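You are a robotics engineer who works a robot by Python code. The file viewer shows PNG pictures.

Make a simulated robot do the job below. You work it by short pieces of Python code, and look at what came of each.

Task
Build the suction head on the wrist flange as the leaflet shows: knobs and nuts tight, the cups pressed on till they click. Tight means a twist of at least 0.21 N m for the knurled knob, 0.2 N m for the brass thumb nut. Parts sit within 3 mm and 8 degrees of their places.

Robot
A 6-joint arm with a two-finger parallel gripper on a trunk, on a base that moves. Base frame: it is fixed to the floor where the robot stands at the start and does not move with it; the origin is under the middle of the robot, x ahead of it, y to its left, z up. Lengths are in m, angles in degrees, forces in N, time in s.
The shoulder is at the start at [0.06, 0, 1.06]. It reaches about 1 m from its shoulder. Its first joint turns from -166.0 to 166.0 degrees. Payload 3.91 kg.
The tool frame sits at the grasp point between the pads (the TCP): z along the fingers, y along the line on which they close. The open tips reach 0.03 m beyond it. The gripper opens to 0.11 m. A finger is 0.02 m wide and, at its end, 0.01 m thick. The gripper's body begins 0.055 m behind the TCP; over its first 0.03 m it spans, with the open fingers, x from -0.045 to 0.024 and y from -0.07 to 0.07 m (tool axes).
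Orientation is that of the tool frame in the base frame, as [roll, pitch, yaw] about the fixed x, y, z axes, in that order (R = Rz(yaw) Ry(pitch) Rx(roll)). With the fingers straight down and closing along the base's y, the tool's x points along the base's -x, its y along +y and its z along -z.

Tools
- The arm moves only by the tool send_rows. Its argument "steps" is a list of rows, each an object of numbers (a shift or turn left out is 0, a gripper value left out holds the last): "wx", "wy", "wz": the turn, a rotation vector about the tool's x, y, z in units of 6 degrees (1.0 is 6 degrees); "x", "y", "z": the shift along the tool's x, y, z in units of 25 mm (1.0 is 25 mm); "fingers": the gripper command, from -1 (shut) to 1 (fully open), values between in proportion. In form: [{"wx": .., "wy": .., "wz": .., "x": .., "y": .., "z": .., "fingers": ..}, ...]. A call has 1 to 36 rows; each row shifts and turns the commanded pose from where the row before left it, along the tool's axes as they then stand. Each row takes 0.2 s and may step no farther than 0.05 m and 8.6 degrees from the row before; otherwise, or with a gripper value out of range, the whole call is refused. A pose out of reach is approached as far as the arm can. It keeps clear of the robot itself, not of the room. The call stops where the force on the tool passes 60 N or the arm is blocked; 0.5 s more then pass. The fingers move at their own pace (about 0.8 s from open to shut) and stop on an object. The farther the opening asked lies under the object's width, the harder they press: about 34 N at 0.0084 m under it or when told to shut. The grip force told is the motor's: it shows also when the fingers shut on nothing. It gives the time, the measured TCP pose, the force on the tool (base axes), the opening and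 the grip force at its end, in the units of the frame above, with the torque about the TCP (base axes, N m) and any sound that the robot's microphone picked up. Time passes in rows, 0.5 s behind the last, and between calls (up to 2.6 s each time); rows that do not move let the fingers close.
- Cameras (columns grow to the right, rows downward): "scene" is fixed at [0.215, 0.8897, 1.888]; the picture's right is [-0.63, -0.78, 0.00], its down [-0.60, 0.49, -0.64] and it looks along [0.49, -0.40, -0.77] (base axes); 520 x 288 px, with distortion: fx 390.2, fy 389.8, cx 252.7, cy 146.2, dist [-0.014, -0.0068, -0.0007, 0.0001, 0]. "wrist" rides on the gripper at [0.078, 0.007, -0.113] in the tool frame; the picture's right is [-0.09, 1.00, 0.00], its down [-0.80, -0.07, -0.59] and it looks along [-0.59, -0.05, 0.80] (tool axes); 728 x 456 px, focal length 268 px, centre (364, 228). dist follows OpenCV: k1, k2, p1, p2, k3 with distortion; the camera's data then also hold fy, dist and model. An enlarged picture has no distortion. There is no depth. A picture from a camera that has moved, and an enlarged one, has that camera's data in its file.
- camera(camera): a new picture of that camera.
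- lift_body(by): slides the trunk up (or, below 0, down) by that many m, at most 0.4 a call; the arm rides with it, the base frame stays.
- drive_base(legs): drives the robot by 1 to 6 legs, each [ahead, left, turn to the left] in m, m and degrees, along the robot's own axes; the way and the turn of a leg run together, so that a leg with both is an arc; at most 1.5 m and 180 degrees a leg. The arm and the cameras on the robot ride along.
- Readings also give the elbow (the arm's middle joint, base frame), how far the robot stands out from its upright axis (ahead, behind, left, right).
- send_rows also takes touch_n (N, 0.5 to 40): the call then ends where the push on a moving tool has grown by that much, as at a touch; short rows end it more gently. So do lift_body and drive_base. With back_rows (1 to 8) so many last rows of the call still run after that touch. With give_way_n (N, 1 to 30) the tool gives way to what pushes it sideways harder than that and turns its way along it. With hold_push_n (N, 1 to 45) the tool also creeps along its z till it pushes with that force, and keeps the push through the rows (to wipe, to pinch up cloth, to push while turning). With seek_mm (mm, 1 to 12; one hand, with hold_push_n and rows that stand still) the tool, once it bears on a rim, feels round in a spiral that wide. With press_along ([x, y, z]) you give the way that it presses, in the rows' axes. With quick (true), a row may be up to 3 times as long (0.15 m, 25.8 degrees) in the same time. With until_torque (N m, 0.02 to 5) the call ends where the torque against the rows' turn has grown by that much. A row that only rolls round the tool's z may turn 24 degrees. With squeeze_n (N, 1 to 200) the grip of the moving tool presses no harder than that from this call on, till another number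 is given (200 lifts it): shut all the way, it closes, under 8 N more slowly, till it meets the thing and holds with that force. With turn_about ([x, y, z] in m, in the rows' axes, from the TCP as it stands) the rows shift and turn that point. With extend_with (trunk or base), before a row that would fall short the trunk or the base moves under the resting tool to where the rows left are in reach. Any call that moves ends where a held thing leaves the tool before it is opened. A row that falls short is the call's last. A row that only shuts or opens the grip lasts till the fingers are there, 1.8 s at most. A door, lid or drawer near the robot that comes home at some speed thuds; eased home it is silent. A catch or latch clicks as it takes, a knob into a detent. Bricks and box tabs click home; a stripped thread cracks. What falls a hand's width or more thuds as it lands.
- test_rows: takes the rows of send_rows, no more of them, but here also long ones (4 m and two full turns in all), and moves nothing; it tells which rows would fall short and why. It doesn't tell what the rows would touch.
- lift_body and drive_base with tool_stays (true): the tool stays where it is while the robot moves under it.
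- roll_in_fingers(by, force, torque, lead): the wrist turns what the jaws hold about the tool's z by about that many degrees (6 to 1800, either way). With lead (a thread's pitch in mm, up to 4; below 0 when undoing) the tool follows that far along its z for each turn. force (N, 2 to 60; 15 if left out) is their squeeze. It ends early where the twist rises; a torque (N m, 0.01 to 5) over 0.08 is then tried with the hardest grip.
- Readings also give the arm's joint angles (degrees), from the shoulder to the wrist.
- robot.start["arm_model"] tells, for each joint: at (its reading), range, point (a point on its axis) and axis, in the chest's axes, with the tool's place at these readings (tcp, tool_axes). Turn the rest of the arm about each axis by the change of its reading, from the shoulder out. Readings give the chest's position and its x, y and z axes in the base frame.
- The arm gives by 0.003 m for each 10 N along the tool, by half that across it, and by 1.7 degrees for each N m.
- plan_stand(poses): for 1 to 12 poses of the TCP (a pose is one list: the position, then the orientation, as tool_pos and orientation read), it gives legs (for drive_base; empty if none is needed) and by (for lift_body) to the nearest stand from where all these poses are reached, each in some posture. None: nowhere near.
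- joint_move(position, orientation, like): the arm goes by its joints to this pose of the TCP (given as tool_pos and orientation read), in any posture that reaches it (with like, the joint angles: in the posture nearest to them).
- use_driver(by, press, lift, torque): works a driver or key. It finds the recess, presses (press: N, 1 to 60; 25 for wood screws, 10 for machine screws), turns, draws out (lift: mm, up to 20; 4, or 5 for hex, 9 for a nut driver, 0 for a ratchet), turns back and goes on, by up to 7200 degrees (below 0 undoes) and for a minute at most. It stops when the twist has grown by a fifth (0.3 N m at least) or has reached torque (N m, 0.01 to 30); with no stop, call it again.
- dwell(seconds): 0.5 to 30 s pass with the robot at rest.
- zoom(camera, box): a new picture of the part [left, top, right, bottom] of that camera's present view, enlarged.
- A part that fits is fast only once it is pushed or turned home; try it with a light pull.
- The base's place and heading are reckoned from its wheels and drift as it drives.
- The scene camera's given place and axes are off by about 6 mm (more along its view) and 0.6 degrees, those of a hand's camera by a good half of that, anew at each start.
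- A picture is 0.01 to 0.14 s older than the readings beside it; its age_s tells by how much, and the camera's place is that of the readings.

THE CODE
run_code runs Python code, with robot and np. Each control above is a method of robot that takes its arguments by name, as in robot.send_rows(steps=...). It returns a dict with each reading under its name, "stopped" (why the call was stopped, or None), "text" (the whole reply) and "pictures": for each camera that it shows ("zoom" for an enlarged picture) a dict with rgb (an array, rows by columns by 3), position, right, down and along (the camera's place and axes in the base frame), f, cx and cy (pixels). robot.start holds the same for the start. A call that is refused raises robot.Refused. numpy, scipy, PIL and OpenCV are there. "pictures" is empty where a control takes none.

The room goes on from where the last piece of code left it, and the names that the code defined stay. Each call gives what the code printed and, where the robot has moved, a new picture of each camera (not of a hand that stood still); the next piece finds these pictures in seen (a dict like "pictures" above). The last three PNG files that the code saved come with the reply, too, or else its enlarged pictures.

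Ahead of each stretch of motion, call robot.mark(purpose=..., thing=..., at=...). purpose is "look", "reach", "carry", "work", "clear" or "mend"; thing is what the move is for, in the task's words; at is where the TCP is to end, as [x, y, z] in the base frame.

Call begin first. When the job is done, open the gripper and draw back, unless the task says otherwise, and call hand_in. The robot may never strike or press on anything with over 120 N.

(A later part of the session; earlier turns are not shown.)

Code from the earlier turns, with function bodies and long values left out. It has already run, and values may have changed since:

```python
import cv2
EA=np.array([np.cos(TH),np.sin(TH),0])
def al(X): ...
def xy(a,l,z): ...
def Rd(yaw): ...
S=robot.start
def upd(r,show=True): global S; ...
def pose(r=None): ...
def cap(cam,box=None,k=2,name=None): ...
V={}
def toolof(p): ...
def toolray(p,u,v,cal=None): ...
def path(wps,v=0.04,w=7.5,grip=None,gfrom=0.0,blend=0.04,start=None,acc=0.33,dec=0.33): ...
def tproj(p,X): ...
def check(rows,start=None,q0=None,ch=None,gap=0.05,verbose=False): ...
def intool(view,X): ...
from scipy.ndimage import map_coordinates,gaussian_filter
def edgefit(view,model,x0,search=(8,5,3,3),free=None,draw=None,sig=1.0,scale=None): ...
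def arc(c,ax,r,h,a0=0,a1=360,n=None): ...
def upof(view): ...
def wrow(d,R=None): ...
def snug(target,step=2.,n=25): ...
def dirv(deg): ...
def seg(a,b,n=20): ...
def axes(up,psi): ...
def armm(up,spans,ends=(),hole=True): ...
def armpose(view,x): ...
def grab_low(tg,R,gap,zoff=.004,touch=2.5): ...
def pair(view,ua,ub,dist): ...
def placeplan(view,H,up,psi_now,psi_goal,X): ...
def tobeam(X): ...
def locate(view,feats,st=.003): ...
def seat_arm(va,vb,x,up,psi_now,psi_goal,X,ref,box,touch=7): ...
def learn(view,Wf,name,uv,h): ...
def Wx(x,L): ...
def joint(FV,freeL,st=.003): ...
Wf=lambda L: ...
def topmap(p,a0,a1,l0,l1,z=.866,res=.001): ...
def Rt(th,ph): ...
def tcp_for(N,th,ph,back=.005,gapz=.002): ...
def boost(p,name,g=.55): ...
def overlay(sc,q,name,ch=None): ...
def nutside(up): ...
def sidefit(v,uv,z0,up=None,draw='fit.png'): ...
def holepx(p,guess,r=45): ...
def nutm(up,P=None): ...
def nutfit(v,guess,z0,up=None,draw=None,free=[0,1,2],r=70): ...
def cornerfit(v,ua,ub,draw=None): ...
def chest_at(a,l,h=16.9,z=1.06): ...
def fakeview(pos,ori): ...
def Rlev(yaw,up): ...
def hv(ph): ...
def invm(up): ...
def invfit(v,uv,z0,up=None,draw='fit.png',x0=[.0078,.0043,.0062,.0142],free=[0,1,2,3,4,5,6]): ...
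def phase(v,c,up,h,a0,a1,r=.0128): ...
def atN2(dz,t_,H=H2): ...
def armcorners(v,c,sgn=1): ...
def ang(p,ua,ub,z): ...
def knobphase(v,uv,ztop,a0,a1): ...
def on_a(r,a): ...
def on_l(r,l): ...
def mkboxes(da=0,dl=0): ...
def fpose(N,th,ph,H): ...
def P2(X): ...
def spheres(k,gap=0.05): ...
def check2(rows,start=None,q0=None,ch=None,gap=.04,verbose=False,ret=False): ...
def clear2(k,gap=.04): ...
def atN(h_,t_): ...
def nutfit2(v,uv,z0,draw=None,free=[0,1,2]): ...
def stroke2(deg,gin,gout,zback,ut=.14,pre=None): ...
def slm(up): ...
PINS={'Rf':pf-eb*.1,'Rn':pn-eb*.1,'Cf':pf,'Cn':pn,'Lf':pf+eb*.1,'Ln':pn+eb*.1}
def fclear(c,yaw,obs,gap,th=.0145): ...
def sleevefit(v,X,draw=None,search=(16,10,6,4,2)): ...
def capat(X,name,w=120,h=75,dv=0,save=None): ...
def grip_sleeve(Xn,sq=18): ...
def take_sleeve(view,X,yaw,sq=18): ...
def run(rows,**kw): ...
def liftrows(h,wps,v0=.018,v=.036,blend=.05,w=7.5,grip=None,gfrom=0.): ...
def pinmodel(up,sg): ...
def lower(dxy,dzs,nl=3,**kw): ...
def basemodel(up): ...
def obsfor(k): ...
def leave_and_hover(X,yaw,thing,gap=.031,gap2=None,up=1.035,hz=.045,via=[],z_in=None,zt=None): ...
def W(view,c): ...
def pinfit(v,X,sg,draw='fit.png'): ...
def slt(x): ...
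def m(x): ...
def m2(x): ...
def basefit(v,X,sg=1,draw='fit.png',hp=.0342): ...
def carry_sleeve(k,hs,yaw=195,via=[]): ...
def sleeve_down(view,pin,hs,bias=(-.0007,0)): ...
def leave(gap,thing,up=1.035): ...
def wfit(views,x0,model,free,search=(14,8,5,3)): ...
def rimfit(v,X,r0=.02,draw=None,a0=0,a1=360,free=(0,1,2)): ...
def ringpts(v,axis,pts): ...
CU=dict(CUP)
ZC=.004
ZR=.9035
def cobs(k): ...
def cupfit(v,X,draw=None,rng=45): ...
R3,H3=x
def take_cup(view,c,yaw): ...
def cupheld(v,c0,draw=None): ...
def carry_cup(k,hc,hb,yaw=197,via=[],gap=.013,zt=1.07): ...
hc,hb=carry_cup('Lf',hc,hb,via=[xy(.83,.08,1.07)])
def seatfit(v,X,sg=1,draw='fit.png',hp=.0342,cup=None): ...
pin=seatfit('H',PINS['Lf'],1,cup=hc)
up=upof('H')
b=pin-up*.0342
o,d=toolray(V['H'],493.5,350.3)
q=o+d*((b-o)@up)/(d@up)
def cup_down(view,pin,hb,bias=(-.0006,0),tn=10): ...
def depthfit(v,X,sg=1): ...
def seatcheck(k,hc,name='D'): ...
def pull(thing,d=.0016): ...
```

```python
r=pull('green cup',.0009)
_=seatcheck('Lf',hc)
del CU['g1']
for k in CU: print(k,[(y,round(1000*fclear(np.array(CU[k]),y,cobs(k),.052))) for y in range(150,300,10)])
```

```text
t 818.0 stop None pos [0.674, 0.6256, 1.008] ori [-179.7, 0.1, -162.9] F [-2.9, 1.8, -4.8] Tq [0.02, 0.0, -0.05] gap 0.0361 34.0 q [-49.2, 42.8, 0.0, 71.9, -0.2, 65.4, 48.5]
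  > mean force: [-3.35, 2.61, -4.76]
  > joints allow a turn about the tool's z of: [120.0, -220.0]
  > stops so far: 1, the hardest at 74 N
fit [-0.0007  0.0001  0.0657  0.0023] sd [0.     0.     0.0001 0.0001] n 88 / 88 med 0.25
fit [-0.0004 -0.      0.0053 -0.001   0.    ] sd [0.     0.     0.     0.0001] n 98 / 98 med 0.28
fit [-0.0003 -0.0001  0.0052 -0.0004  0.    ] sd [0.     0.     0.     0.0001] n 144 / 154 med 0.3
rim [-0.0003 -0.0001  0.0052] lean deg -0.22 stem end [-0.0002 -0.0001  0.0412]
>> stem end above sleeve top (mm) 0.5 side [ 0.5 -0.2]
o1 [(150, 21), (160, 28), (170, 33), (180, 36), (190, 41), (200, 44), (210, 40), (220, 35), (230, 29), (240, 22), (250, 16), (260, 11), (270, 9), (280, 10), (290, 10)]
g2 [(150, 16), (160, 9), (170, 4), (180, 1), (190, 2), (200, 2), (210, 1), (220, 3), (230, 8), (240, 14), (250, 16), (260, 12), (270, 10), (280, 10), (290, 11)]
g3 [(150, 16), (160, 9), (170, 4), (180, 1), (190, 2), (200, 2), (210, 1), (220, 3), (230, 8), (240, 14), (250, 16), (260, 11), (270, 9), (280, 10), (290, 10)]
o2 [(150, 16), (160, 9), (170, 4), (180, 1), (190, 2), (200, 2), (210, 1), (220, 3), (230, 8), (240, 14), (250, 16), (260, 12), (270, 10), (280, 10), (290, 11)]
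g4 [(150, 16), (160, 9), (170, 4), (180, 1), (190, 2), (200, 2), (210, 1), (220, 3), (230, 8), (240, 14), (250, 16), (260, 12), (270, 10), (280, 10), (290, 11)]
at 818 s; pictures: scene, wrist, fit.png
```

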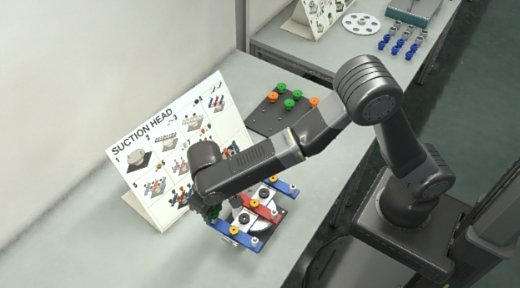

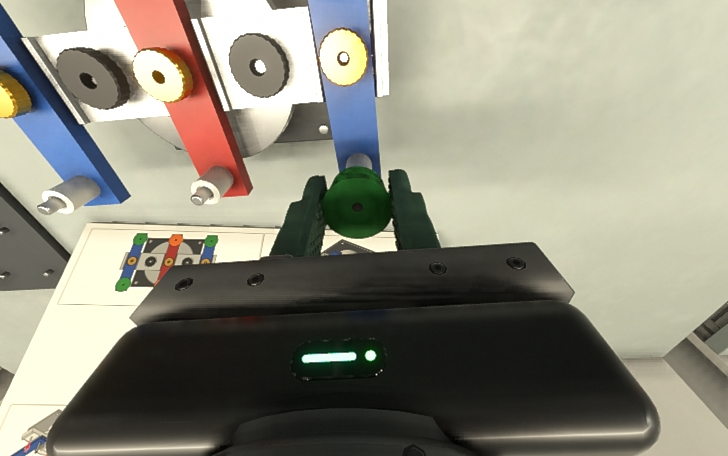

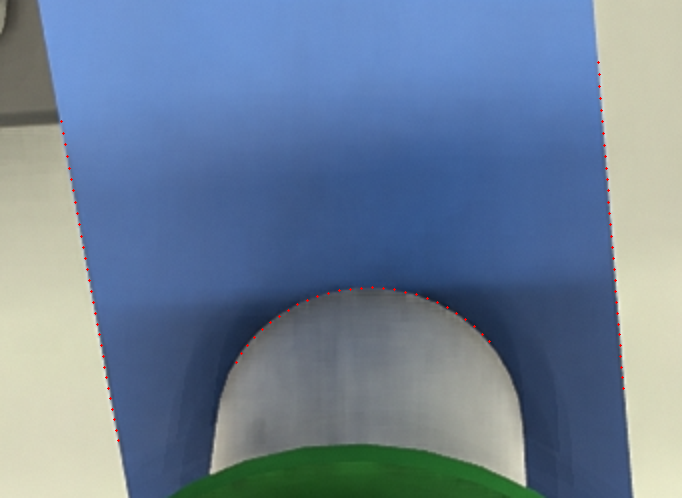

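```python
def to_cup(k,yaw,prev,via=[]):
    X=xy(*CU[k],ZR);name={'g':'green cup','o':'orange cup'}
    p,R=pose();R=Rd(S['orientation'][2])
    rows=path([([p[0],p[1],1.072],R)]+[(v,None) for v in via]+[([X[0],X[1],1.0],Rd(yaw)),(X+[0,0,.052],None)],v=.04,blend=.022)
    check(rows,gap=.052);t=robot.test_rows(steps=rows);assert 'every row is in reach' in t['text'],t['text']
    leave(.052,name[prev],1.07)
    robot.mark(purpose='reach',thing=name[k[0]],at=[float(c) for c in X+[0,0,ZC]])
    r=run(rows);assert not r['stopped']
    capat(X,'H',dv=-4,w=120,h=75)
    return cupfit('H',X,draw='fit.png')
c=to_cup('g2',236,'g',via=[xy(.835,.10,1.07)])
V['s0']=cap('scene',[185,150,310,255],6,'b.png')
```

```text
rows 20 leaf/wall/table [(0.123, 'finger', 13), (0.327, 'wrist', 18), (0.141, 'upper', 0)] ik 0.0 dq 10.6 q [ 12.  43.   0.  82.   0.  55. -52.]
gap 0.0521 [0.0, 0.2, 0.2]
t 824.0 stop None pos [0.909, 0.1175, 0.9538] ori [179.8, 0.0, -123.9] F [0.1, 0.0, 0.4] Tq [0.01, 0.0, 0.0] gap 0.0521 0.0 q [11.7, 43.3, 0.0, 81.9, 0.2, 55.0, -51.5]
  > joints allow a turn about the tool's z of: [220.0, -120.0]
  > stops so far: 1, the hardest at 74 N
fit [-0.0021  0.0008  0.051 ] sd [0. 0. 0.] n 130 / 131 med 0.24
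cup rim in tool [-0.0021  0.0008  0.051 ] world [ 0.9051 -0.1501  0.9044]
at 824 s; pictures: scene, wrist, fit.png, b.png
```

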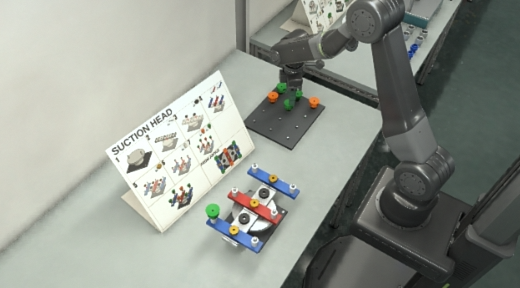

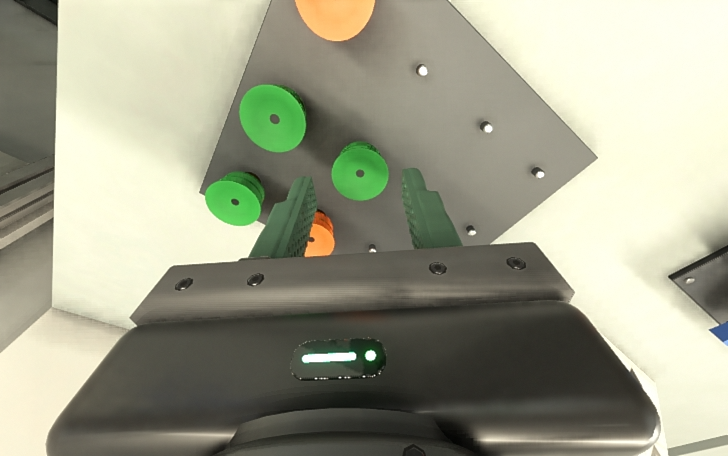

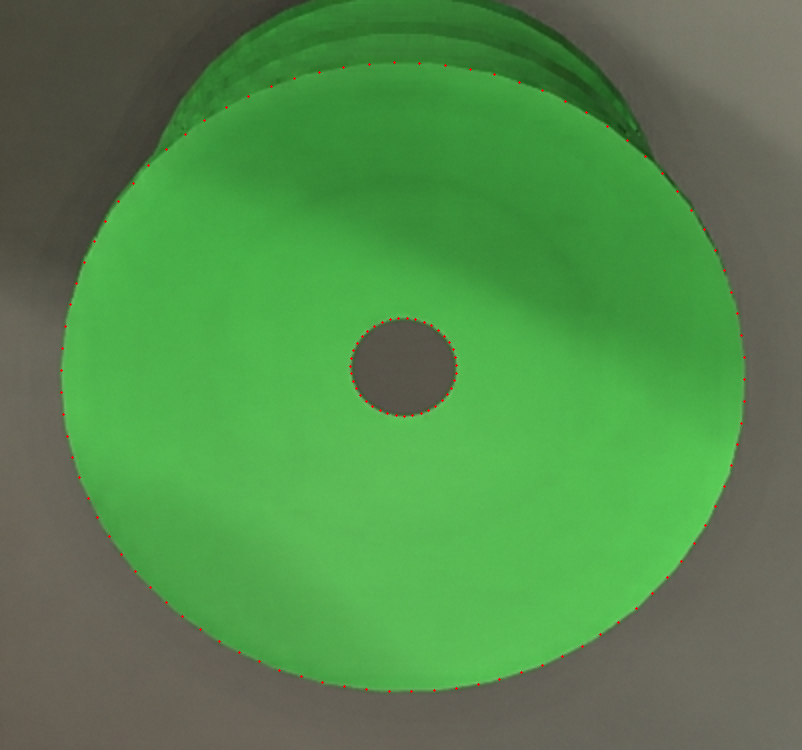

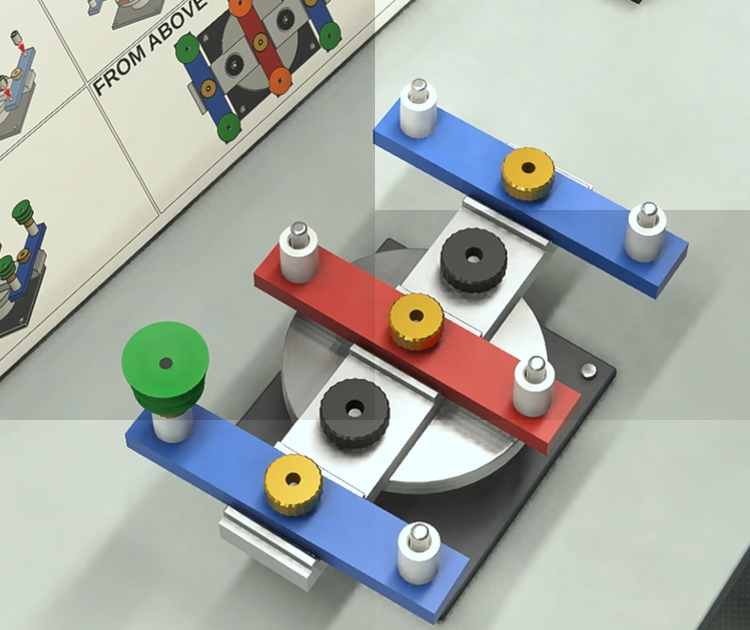

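```python
hc,hb=take_cup('H',c,236);del CU['g2']
assert .033<S['finger_gap']<.039 and abs(hb[0])<.003
hc,hb=carry_cup('Ln',hc,hb,via=[])
pin=seatfit('H',PINS['Ln'],-1,cup=hc)
```

```text
t 825.4 stop None pos [0.9088, 0.1196, 0.9095] ori [179.7, 0.0, -123.9] F [-0.7, 1.2, -0.3] Tq [0.0, 0.02, 0.0] gap 0.0521 0.1 q [11.5, 47.5, 0.0, 83.2, 0.2, 49.4, -51.3]
  > joints allow a turn about the tool's z of: [220.0, -120.0]
  > stops so far: 1, the hardest at 74 N
fit [-0.0006  0.      0.0063] sd [0. 0. 0.] n 127 / 131 med 0.29
cup rim in tool [-0.0006  0.      0.0063] world [ 0.9047 -0.1504  0.9041]
t 826.9 stop None pos [0.9093, 0.1196, 0.9098] ori [-179.6, 0.1, -123.9] F [0.1, 1.3, 3.3] Tq [0.04, -0.09, 0.01] gap 0.036 34.0 q [11.4, 47.4, 0.0, 83.5, -0.1, 48.8, -51.1]
  > mean force: [0.31, 0.44, 1.14]
  > joints allow a turn about the tool's z of: [220.0, -120.0]
  > stops so far: 1, the hardest at 74 N
fit [-0.0001 -0.      0.006 ] sd [0.     0.     0.0001] n 119 / 131 med 0.47
cup rim in tool [-0.0001 -0.      0.006 ] world [ 0.9051 -0.1502  0.9036]
fit [-0.0002  0.      0.006  -0.0005  0.    ] sd [0.     0.     0.0001 0.0002] n 98 / 98 med 0.49
fit [-0.0001 -0.      0.0059 -0.0002  0.    ] sd [0.     0.     0.0001 0.0001] n 145 / 154 med 0.5
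rim [-0.0001 -0.      0.0059] lean deg -0.11 stem end [-0.0001 -0.      0.0419]
rows 27 leaf/wall/table [(0.135, 'finger', 12), (0.327, 'wrist', 2), (0.105, 'body', 0)] ik 0.0 dq 7.8 q [-61.  31.   0.  88.  -0.  61.  60.]
t 833.2 stop None pos [0.5532, 0.5846, 1.0326] ori [179.6, -0.4, -163.0] F [-0.4, -0.6, 0.2] Tq [-0.02, 0.0, -0.02] gap 0.036 33.2 q [-60.1, 31.1, 0.0, 87.3, 0.8, 61.5, 59.1]
  > joints allow a turn about the tool's z of: [110.0, -230.0]
  > stops so far: 1, the hardest at 74 N
fit [-0.0005  0.      0.0062 -0.0007  0.    ] sd [0.     0.     0.0001 0.0002] n 98 / 98 med 0.49
fit [-0.0004 -0.      0.0062  0.      0.    ] sd [0.     0.     0.0001 0.0001] n 139 / 154 med 0.54
rim [-0.0004 -0.      0.0062] lean deg 0.02 stem end [-0.0004 -0.      0.0422]
fit [ 0.0024 -0.0014  0.0536 -0.0026  0.      0.    ] sd [0.0001 0.     0.0004 0.0003] n 205 / 220 med 0.93
fit [ 0.0019 -0.0014  0.0556 -0.003  -0.0004 -0.0003] sd [0.     0.     0.0001 0.0001 0.     0.    ] n 205 / 220 med 0.26
pin in tool [ 0.0019 -0.0014  0.0556] sleeve off [-0.0004 -0.0003] end pts 48 world [0.6964 0.3985 0.9775]
at 833 s; pictures: scene, wrist, h.png, fit2.png, fit.png
```

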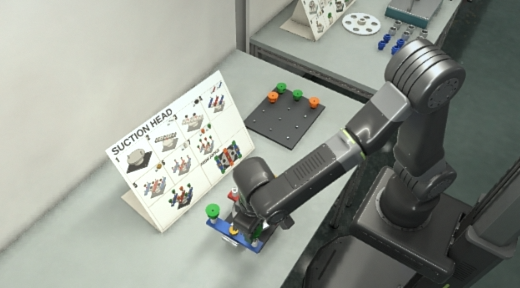

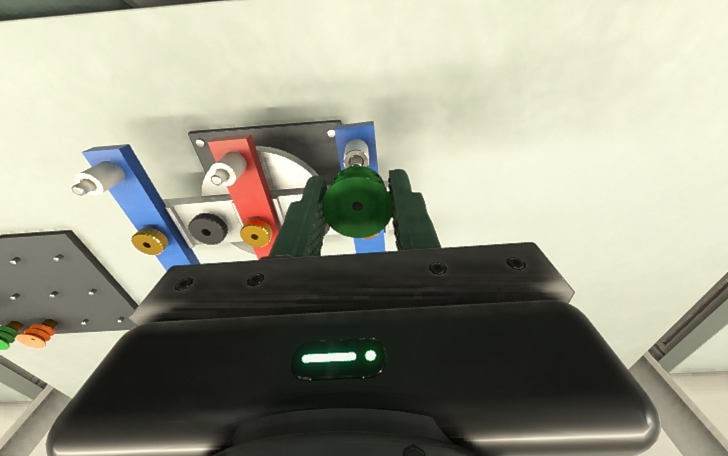

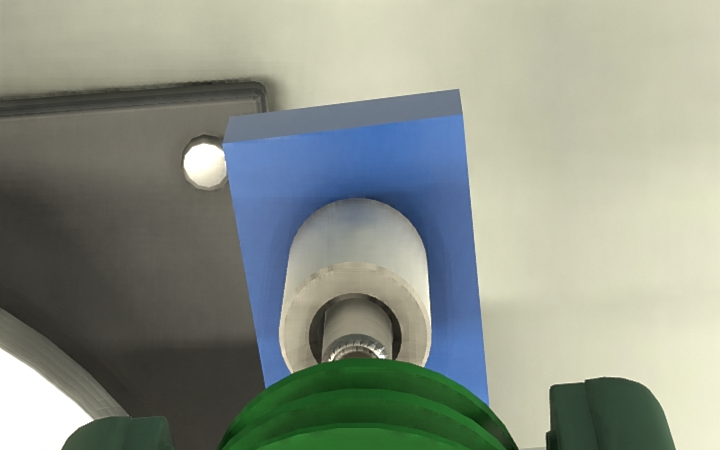

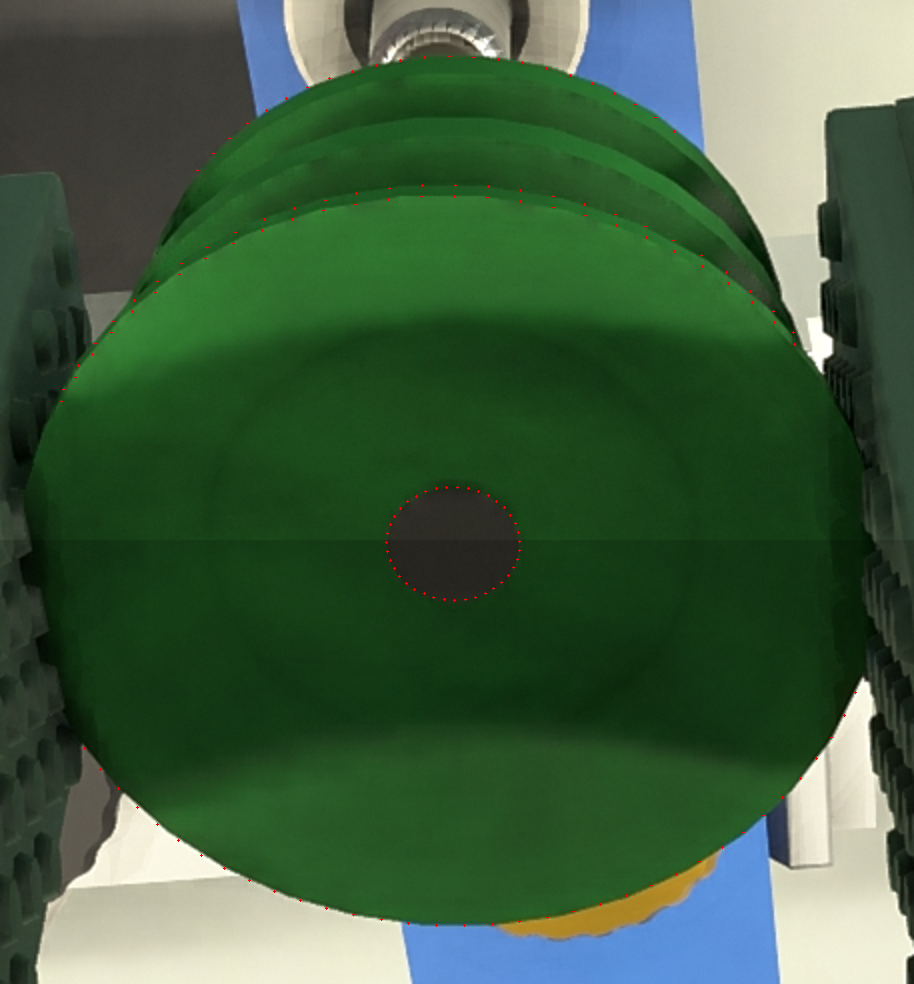

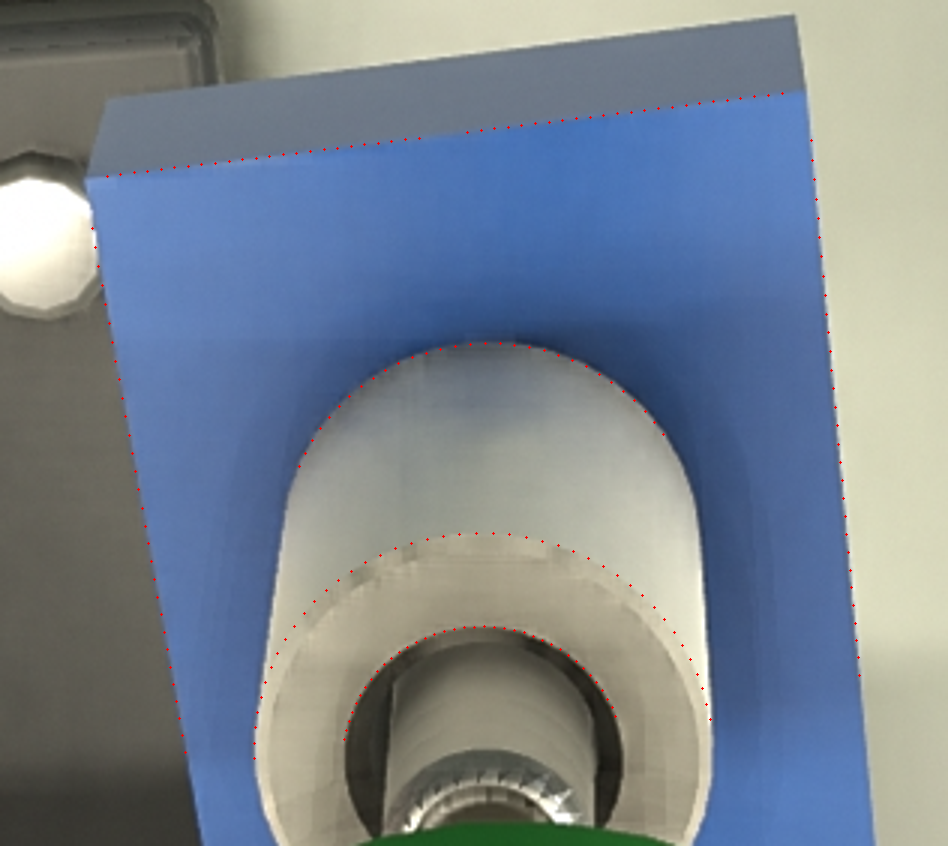

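```python
def cup_down(view,pin,hb,bias=(-.0005,0),tn=11):
    tp,tR=toolof(V[view]);d=tR@(pin-hb)+xy(*bias,0);gap=-d[2];print('delta',al(d))
    z0=pose()[0][2]
    n=max(2,int(np.ceil((gap-.002)/.0033)));dz=[max(0,gap-.002)/n]*n+[.0015]*13
    r=lower(d,dz,nl=2,touch_n=tn)
    print('went',z0-r['tool_pos'][2],'to pin top',gap,'to sleeve',gap+.0102)
    return r
r=cup_down('H',pin,hb)
_=seatcheck('Ln',hc)
```

```text
delta [-0.0029 -0.0013 -0.0134]
t 837.0 stop stopped in row 17: the force on the tool changed by as much as was asked; the commanded pose now lies on the row's line, as far along as the tool got pos [0.5493, 0.5838, 1.0101] ori [-179.8, -0.5, -163.1] F [2.0, -0.2, -1.1] Tq [-0.1, -0.02, 0.0] gap 0.036 33.8 q [-60.6, 32.9, 0.0, 89.1, 0.4, 58.3, 59.9]
  > joints allow a turn about the tool's z of: [110.0, -230.0]
  > heard: snap
  > stops so far: 1, the hardest at 74 N
  > stopped in row 17: the force on the tool changed by as much as was asked; the commanded pose now lies on the row's line, as far along as the tool got
went 0.022499999999999964 to pin top 0.01343384377149288 to sleeve 0.02363384377149288
fit [-0.0022  0.0004  0.0662 -0.0022] sd [0.     0.     0.0001 0.0002] n 88 / 88 med 0.49
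fit [-0.0005  0.      0.0063  0.0031  0.    ] sd [0.     0.     0.0001 0.0002] n 97 / 98 med 0.52
fit [-0.0005  0.      0.0062  0.0035  0.    ] sd [0.     0.     0.0001 0.0001] n 134 / 154 med 0.57
rim [-0.0005  0.      0.0062] lean deg 2.03 stem end [-0.0017  0.      0.0422]
>> stem end above sleeve top (mm) 0.0 side [ 0.4 -0.4]
at 837 s; pictures: scene, wrist, fit.png
```

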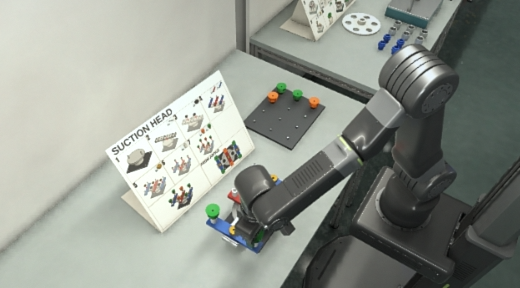

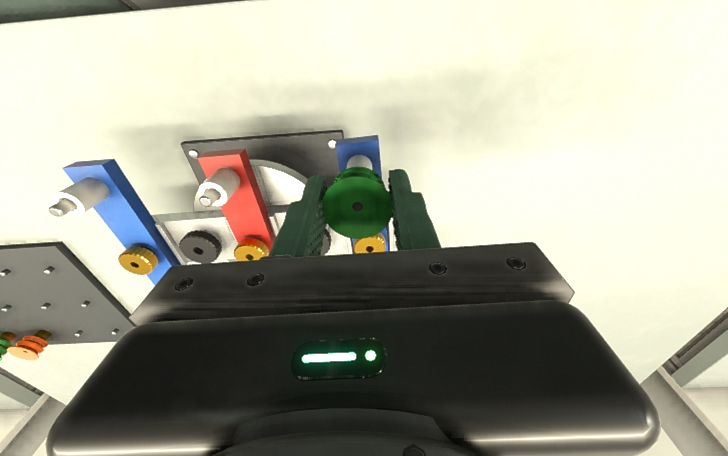

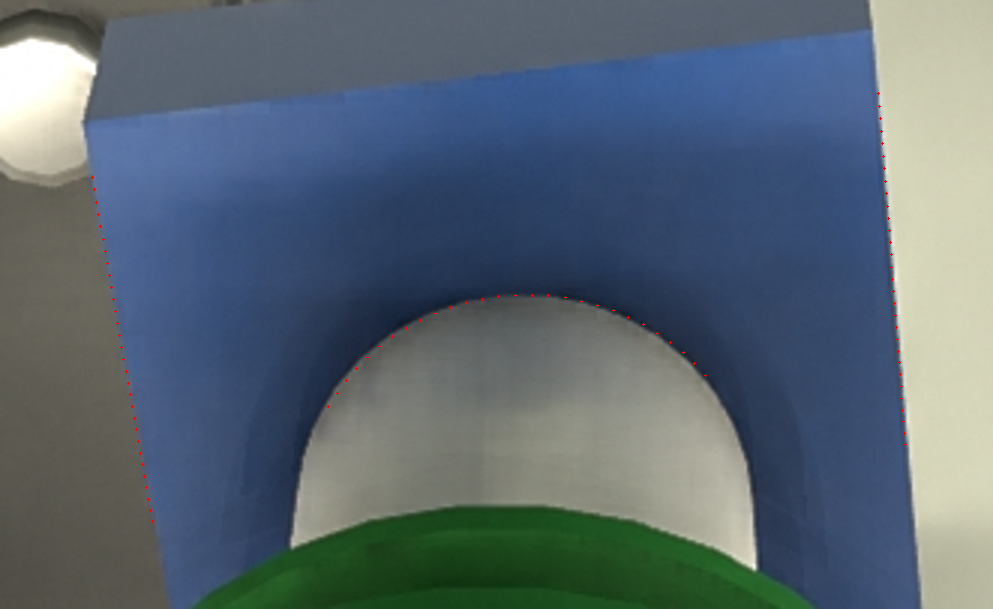

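```python
r=pull('green cup',.0019)
_=seatcheck('Ln',hc)
```

```text
t 837.9 stop None pos [0.5495, 0.5839, 1.0101] ori [-179.8, -0.5, -163.1] F [0.8, 3.2, -3.9] Tq [-0.21, -0.07, -0.04] gap 0.036 33.6 q [-60.5, 32.9, 0.0, 89.1, 0.4, 58.3, 59.8]
  > mean force: [0.32, 1.65, -4.42]
  > joints allow a turn about the tool's z of: [110.0, -230.0]
  > stops so far: 1, the hardest at 74 N
fit [-0.0019  0.0004  0.0662 -0.0022] sd [0.     0.     0.0001 0.0002] n 88 / 88 med 0.49
fit [-0.0005  0.      0.0062  0.0024  0.    ] sd [0.     0.     0.0001 0.0002] n 98 / 98 med 0.49
fit [-0.0004  0.      0.0062  0.0029  0.    ] sd [0.     0.     0.0001 0.0001] n 134 / 154 med 0.51
rim [-0.0004  0.      0.0062] lean deg 1.64 stem end [-0.0015  0.      0.0422]
>> stem end above sleeve top (mm) 0.0 side [ 0.4 -0.4]
at 838 s; pictures: scene, wrist, fit.png
```

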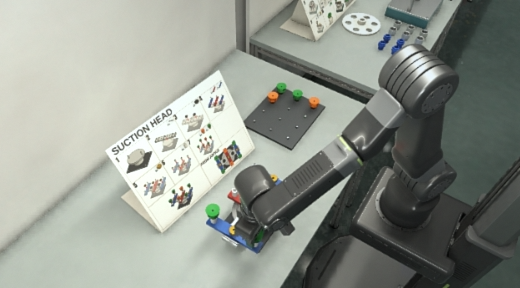

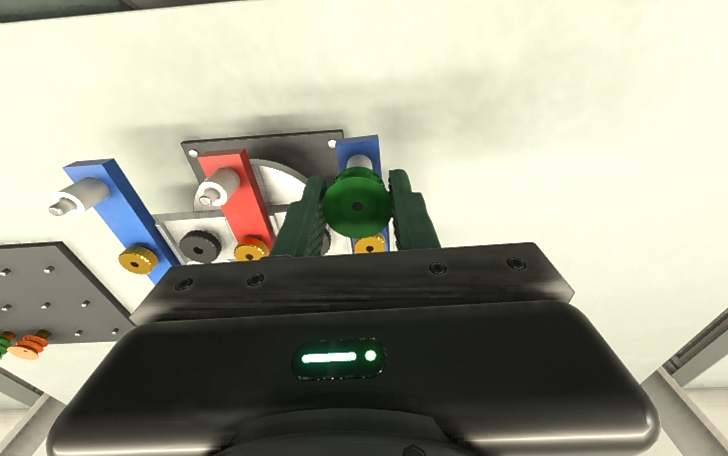

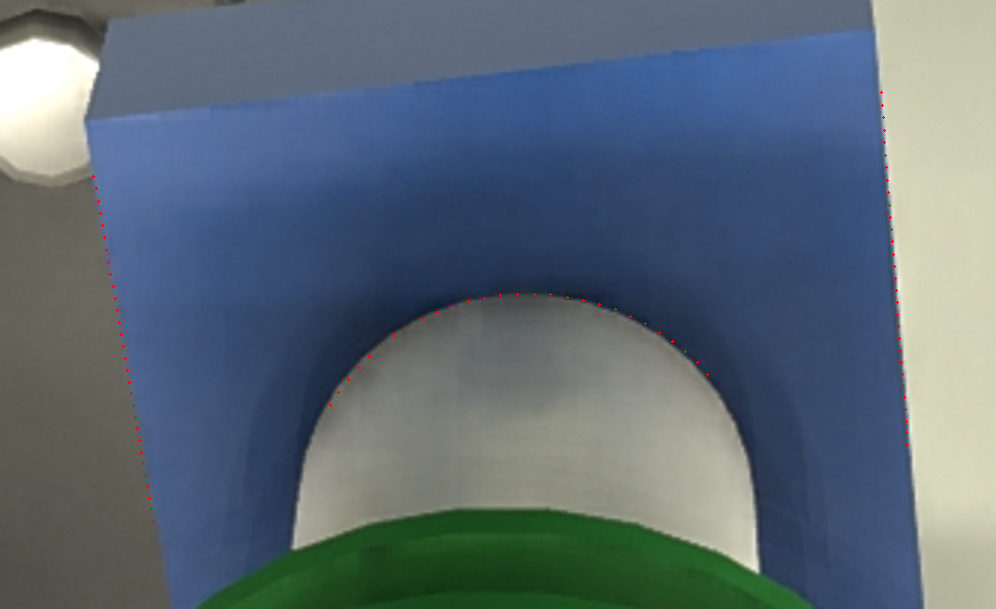

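```python
c=to_cup('o1',197,'g',via=[])
V['s0']=cap('scene',[185,150,310,255],6,'b.png')
```

```text
rows 22 leaf/wall/table [(0.172, 'finger', 13), (0.388, 'wrist', 20), (0.14, 'upper', 0)] ik 0.0 dq 6.0 q [ 21.  39.   0.  89.   0.  51. -21.]
gap 0.0522 [0.6, -0.6, -0.3]
t 844.9 stop None pos [0.8583, 0.0363, 0.9514] ori [179.6, 0.3, -163.1] F [0.5, 0.6, 0.7] Tq [0.01, -0.02, -0.01] gap 0.0522 0.0 q [21.0, 39.4, 0.0, 89.6, 0.7, 50.8, -22.0]
  > joints allow a turn about the tool's z of: [190.0, -150.0]
  > stops so far: 1, the hardest at 74 N
fit [-0.0029  0.0024  0.0495] sd [0.     0.     0.0001] n 128 / 131 med 0.47
cup rim in tool [-0.0029  0.0024  0.0495] world [ 0.8347 -0.2109  0.9032]
at 845 s; pictures: scene, wrist, fit.png, b.png
```

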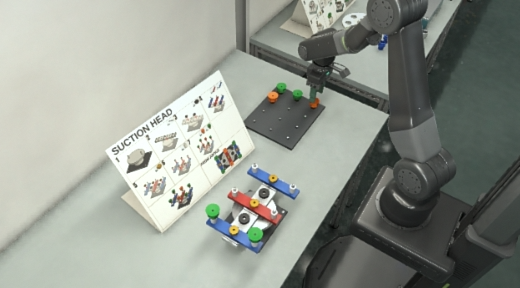

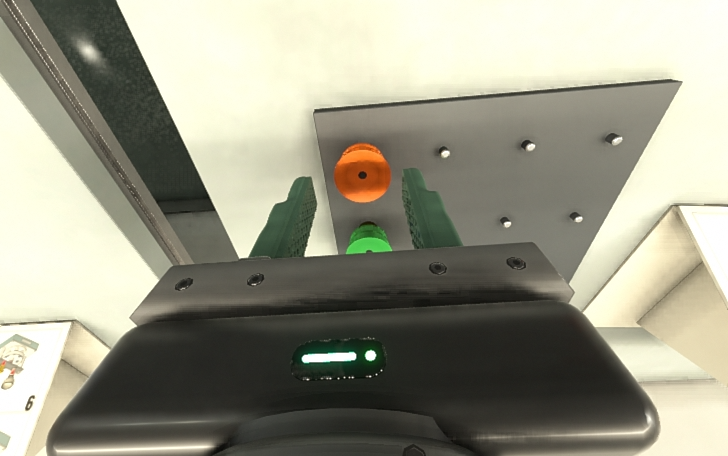

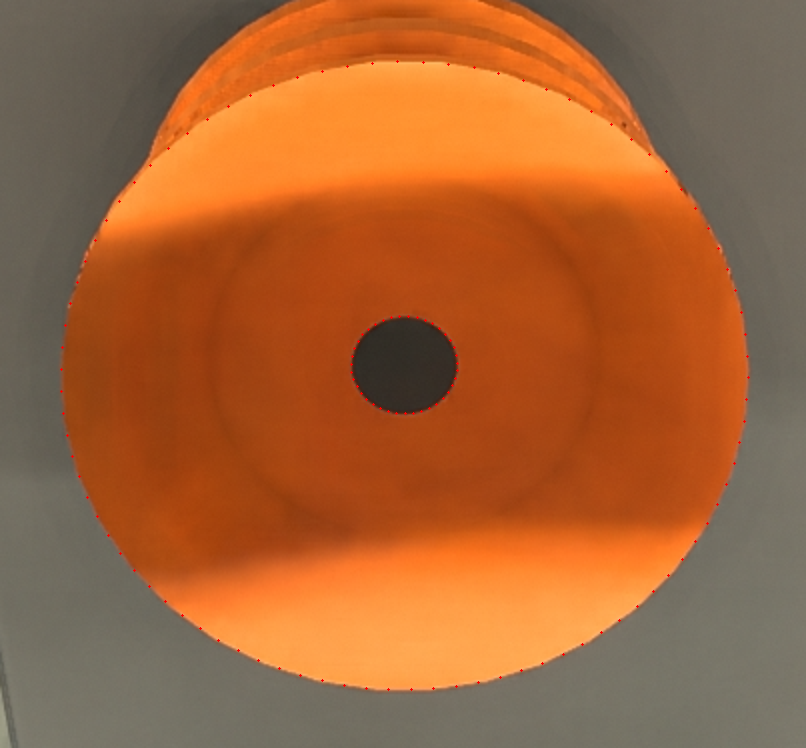

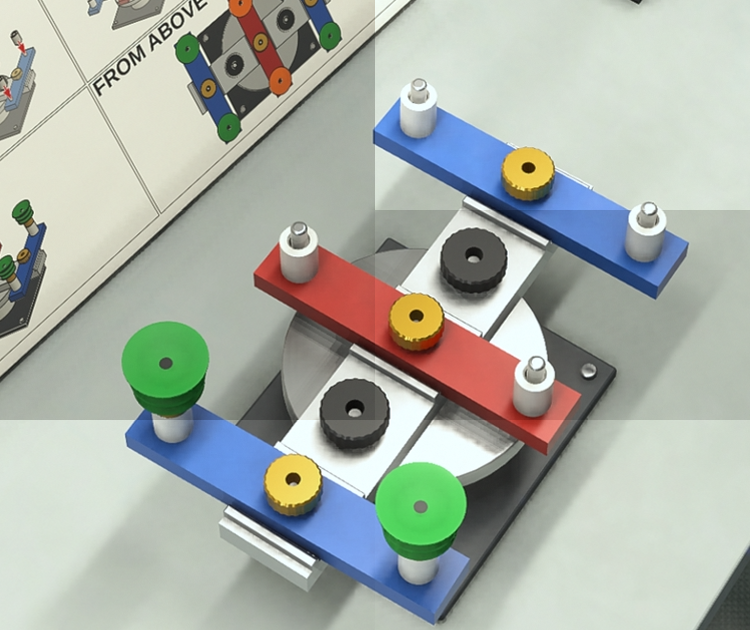

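```python
hc,hb=take_cup('H',c,197);del CU['o1']
assert .033<S['finger_gap']<.039 and abs(hb[0])<.003
hc,hb=carry_cup('Cf',hc,hb,via=[xy(.83,.08,1.065)],zt=1.065)
pin=seatfit('H',PINS['Cf'],1,cup=hc)
```

```text
t 846.4 stop None pos [0.8622, 0.0421, 0.9075] ori [179.8, -0.3, -163.1] F [0.4, 0.6, -0.4] Tq [-0.01, 0.0, 0.01] gap 0.0522 0.0 q [20.2, 44.4, 0.0, 90.4, 0.2, 45.4, -20.9]
  > joints allow a turn about the tool's z of: [190.0, -150.0]
  > stops so far: 1, the hardest at 74 N
fit [ 0.0013 -0.0015  0.0048] sd [0. 0. 0.] n 125 / 131 med 0.46
cup rim in tool [ 0.0013 -0.0015  0.0048] world [ 0.8338 -0.2128  0.9038]
t 847.4 stop None pos [0.8592, 0.0402, 0.9078] ori [-179.9, 0.0, -163.1] F [0.2, 0.7, 0.1] Tq [0.02, 0.01, 0.01] gap 0.0362 33.8 q [20.3, 44.2, 0.0, 90.9, -0.1, 44.8, -20.8]
  > joints allow a turn about the tool's z of: [190.0, -150.0]
  > stops so far: 1, the hardest at 74 N
fit [ 0.0001 -0.0002  0.0044] sd [0.     0.     0.0001] n 111 / 131 med 0.5
cup rim in tool [ 0.0001 -0.0002  0.0044] world [ 0.8345 -0.2114  0.9041]
fit [ 0.0001 -0.0002  0.0044 -0.0007  0.    ] sd [0.     0.     0.0001 0.0002] n 98 / 98 med 0.5
fit [ 0.0002 -0.0001  0.0043 -0.0001  0.    ] sd [0.     0.     0.0001 0.0001] n 139 / 154 med 0.55
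rim [ 0.0002 -0.0001  0.0043] lean deg -0.07 stem end [ 0.0002 -0.0001  0.0403]
rows 25 leaf/wall/table [(0.148, 'finger', 13), (0.388, 'wrist', 0), (0.103, 'body', 0)] ik 0.0 dq 5.0 q [-41.  35.   0.  82.  -0.  63.  41.]
t 853.3 stop None pos [0.7035, 0.5267, 1.0305] ori [179.9, -0.4, -162.5] F [-0.3, -0.1, 0.8] Tq [-0.03, 0.04, 0.02] gap 0.0362 33.7 q [-41.1, 34.3, 0.0, 82.6, 0.4, 63.1, 39.9]
  > joints allow a turn about the tool's z of: [130.0, -210.0]
  > stops so far: 1, the hardest at 74 N
fit [-0.0002 -0.0002  0.0047 -0.0007  0.    ] sd [0.     0.     0.0001 0.0002] n 98 / 98 med 0.49
fit [-0.0001 -0.0002  0.0047 -0.      0.    ] sd [0.     0.     0.0001 0.0001] n 138 / 154 med 0.56
rim [-0.0001 -0.0002  0.0047] lean deg -0.0 stem end [-0.0001 -0.0002  0.0407]
fit [-0.0018  0.0011  0.053  -0.0002  0.      0.    ] sd [0.0002 0.0001 0.0004 0.0003] n 153 / 161 med 0.92
fit [-0.0016  0.001   0.0528 -0.0008  0.      0.0004] sd [0.     0.     0.0001 0.0001 0.    ] n 152 / 165 med 0.29
pin in tool [-0.0016  0.001   0.0528] sleeve off [0.     0.0004] end pts 2 world [0.8275 0.3008 0.9781]
at 853 s; pictures: scene, wrist, h.png, fit2.png, fit.png
```

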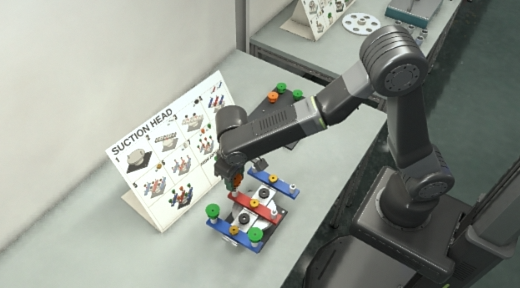

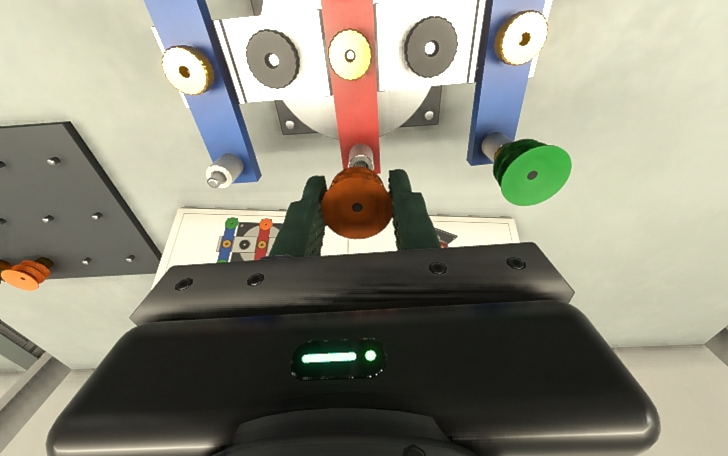

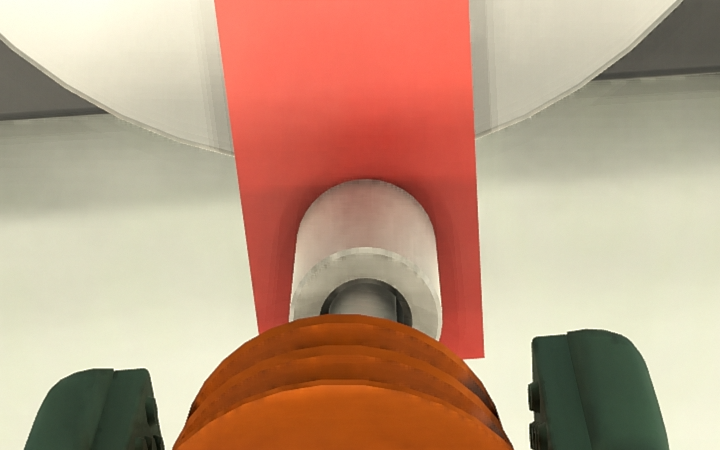

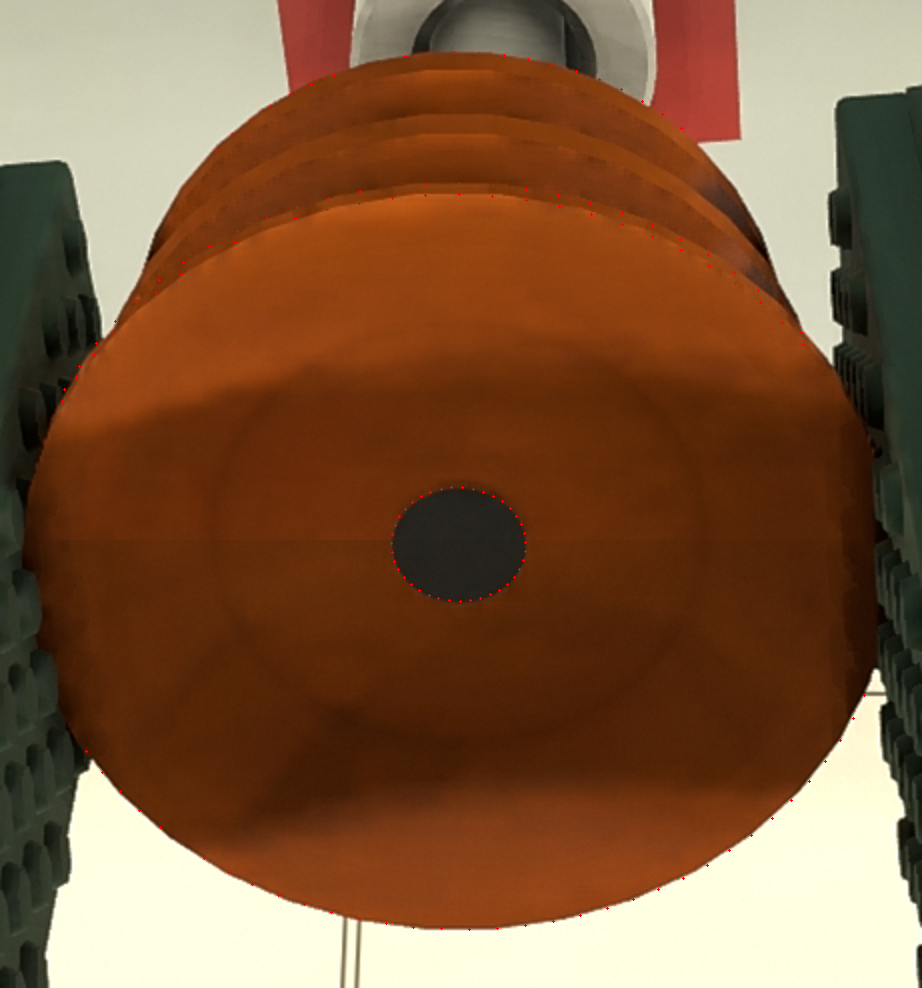

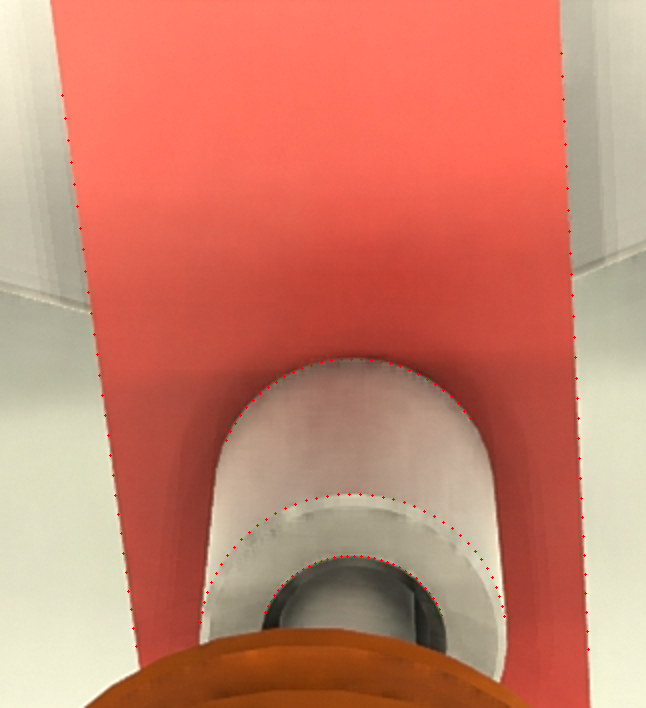

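```python
up=upof('H');b=pin-up*.0342;o,d=toolray(V['H'],484,357.3);q=o+d*((b-o)@up)/(d@up);print('corner rel',q-b)
pin2=pin+[np.clip((q-b)[0]+.017+.015*.008,-.0005,.0005),0,0];print(pin2)
r=cup_down('H',pin2,hb,bias=(-.0003,0))
_=seatcheck('Cf',hc)
```

```text
corner rel [-0.0169  0.0148 -0.    ]
[-0.0014  0.001   0.0528]
delta [ 0.001   0.0012 -0.0121]
t 857.4 stop stopped in row 17: the force on the tool changed by as much as was asked; the commanded pose now lies on the row's line, as far along as the tool got pos [0.7055, 0.5285, 1.0095] ori [179.3, -0.2, -162.6] F [1.3, -1.5, 2.6] Tq [0.03, -0.01, -0.04] gap 0.0362 34.4 q [-41.0, 36.2, 0.0, 83.7, 0.8, 59.7, 39.6]
  > joints allow a turn about the tool's z of: [130.0, -210.0]
  > heard: snap
  > stops so far: 1, the hardest at 74 N
  > stopped in row 17: the force on the tool changed by as much as was asked; the commanded pose now lies on the row's line, as far along as the tool got
went 0.020999999999999908 to pin top 0.012125572118381577 to sleeve 0.022325572118381577
fit [-0.0004 -0.0009  0.0649 -0.0001] sd [0.0001 0.     0.0002 0.0003] n 88 / 88 med 0.5
fit [-0.0002 -0.0002  0.0047 -0.0005  0.    ] sd [0.     0.     0.     0.0002] n 97 / 98 med 0.29
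fit [-0.0001 -0.0002  0.0046  0.0002  0.    ] sd [0.     0.     0.0001 0.0001] n 141 / 154 med 0.47
rim [-0.0001 -0.0002  0.0046] lean deg 0.13 stem end [-0.0002 -0.0002  0.0406]
>> stem end above sleeve top (mm) 0.3 side [0.2 0.7]
at 857 s; pictures: scene, wrist, fit.png
```

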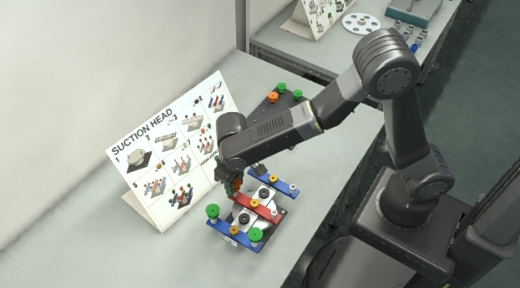

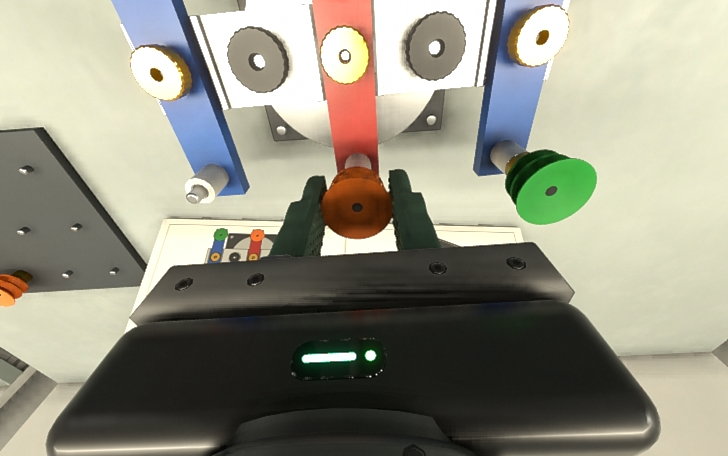

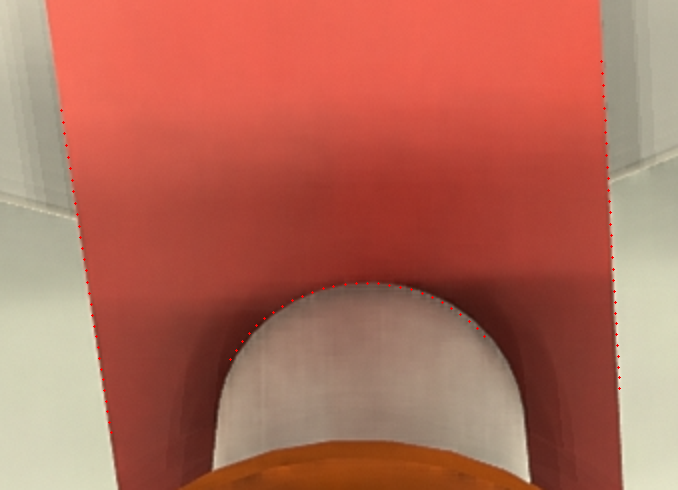

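```python
r=pull('orange cup',.0031)
_=seatcheck('Cf',hc)
for k in CU: print(k,[(y,round(1000*fclear(np.array(CU[k]),y,cobs(k),.052))) for y in range(150,300,10)])
```

```text
t 858.2 stop None pos [0.7055, 0.5286, 1.0095] ori [179.3, -0.2, -162.6] F [-1.1, -2.5, -6.5] Tq [0.06, 0.02, 0.0] gap 0.0362 34.2 q [-41.1, 36.2, 0.0, 83.8, 0.7, 59.7, 39.7]
  > mean force: [-0.94, -3.6, -4.72]
  > joints allow a turn about the tool's z of: [130.0, -210.0]
  > stops so far: 1, the hardest at 74 N
fit [-0.0004 -0.0008  0.065  -0.0001] sd [0.0001 0.     0.0002 0.0002] n 88 / 88 med 0.5
fit [-0.0002 -0.0002  0.0047 -0.0006  0.    ] sd [0.     0.     0.     0.0001] n 98 / 98 med 0.27
fit [-0.0001 -0.0002  0.0046  0.0001  0.    ] sd [0.     0.     0.0001 0.0001] n 141 / 154 med 0.44
rim [-0.0001 -0.0002  0.0046] lean deg 0.06 stem end [-0.0001 -0.0002  0.0406]
>> stem end above sleeve top (mm) 0.4 side [0.3 0.7]
g3 [(150, 21), (160, 28), (170, 34), (180, 36), (190, 41), (200, 45), (210, 40), (220, 35), (230, 29), (240, 22), (250, 16), (260, 12), (270, 10), (280, 10), (290, 11)]
o2 [(150, 16), (160, 9), (170, 4), (180, 1), (190, 2), (200, 2), (210, 1), (220, 3), (230, 8), (240, 14), (250, 21), (260, 27), (270, 31), (280, 36), (290, 37)]
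g4 [(150, 16), (160, 9), (170, 4), (180, 1), (190, 2), (200, 2), (210, 1), (220, 3), (230, 8), (240, 14), (250, 16), (260, 12), (270, 10), (280, 10), (290, 11)]
at 858 s; pictures: scene, wrist, fit.png
```

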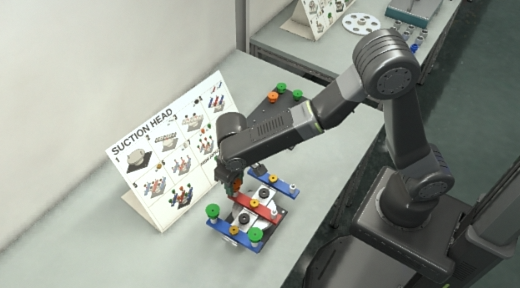

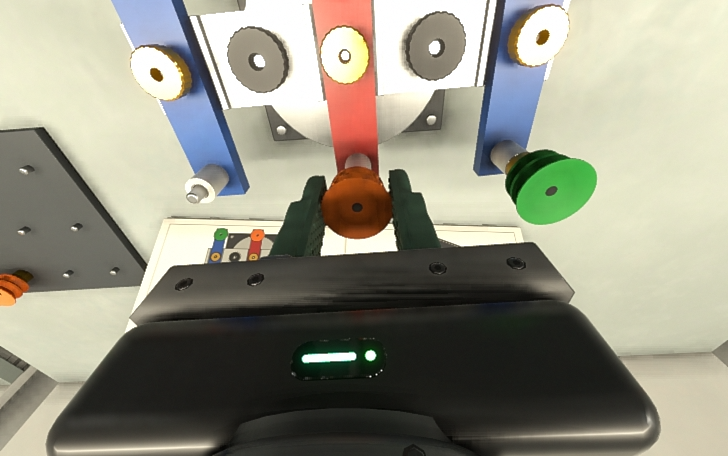

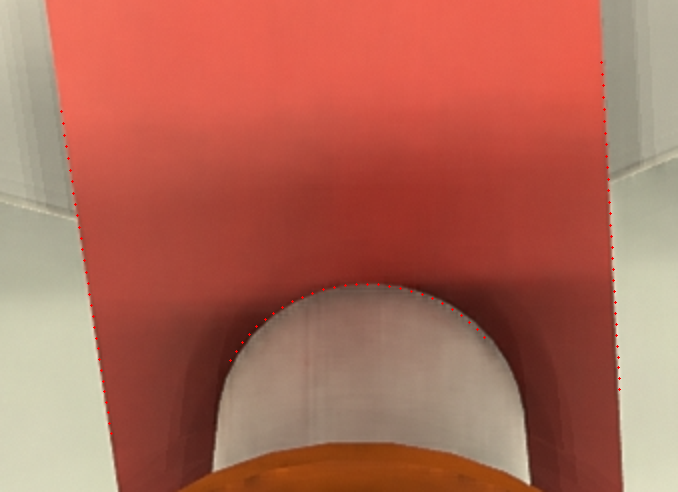

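```python
c=to_cup('o2',238,'o',via=[xy(.84,.04,1.07)])
V['s0']=cap('scene',[185,150,310,255],6,'b.png')
```

```text
rows 18 leaf/wall/table [(0.111, 'finger', 11), (0.259, 'wrist', 15), (0.141, 'upper', 0)] ik 0.0 dq 10.8 q [ 10.  50.   0.  68.   0.  62. -52.]
gap 0.0523 [0.2, 0.0, 0.8]
t 864.6 stop None pos [0.9734, 0.1362, 0.9635] ori [-179.7, -0.4, -122.3] F [0.1, 0.0, -0.2] Tq [0.01, -0.02, -0.03] gap 0.0523 0.0 q [10.1, 48.9, 0.0, 69.0, -0.6, 62.0, -51.1]
  > joints allow a turn about the tool's z of: [220.0, -120.0]
  > stops so far: 1, the hardest at 74 N
fit [-0.0048 -0.0015  0.0591] sd [0.     0.     0.0001] n 130 / 131 med 0.27
cup rim in tool [-0.0048 -0.0015  0.0591] world [ 0.9755 -0.1515  0.9032]
at 865 s; pictures: scene, wrist, fit.png, b.png
```

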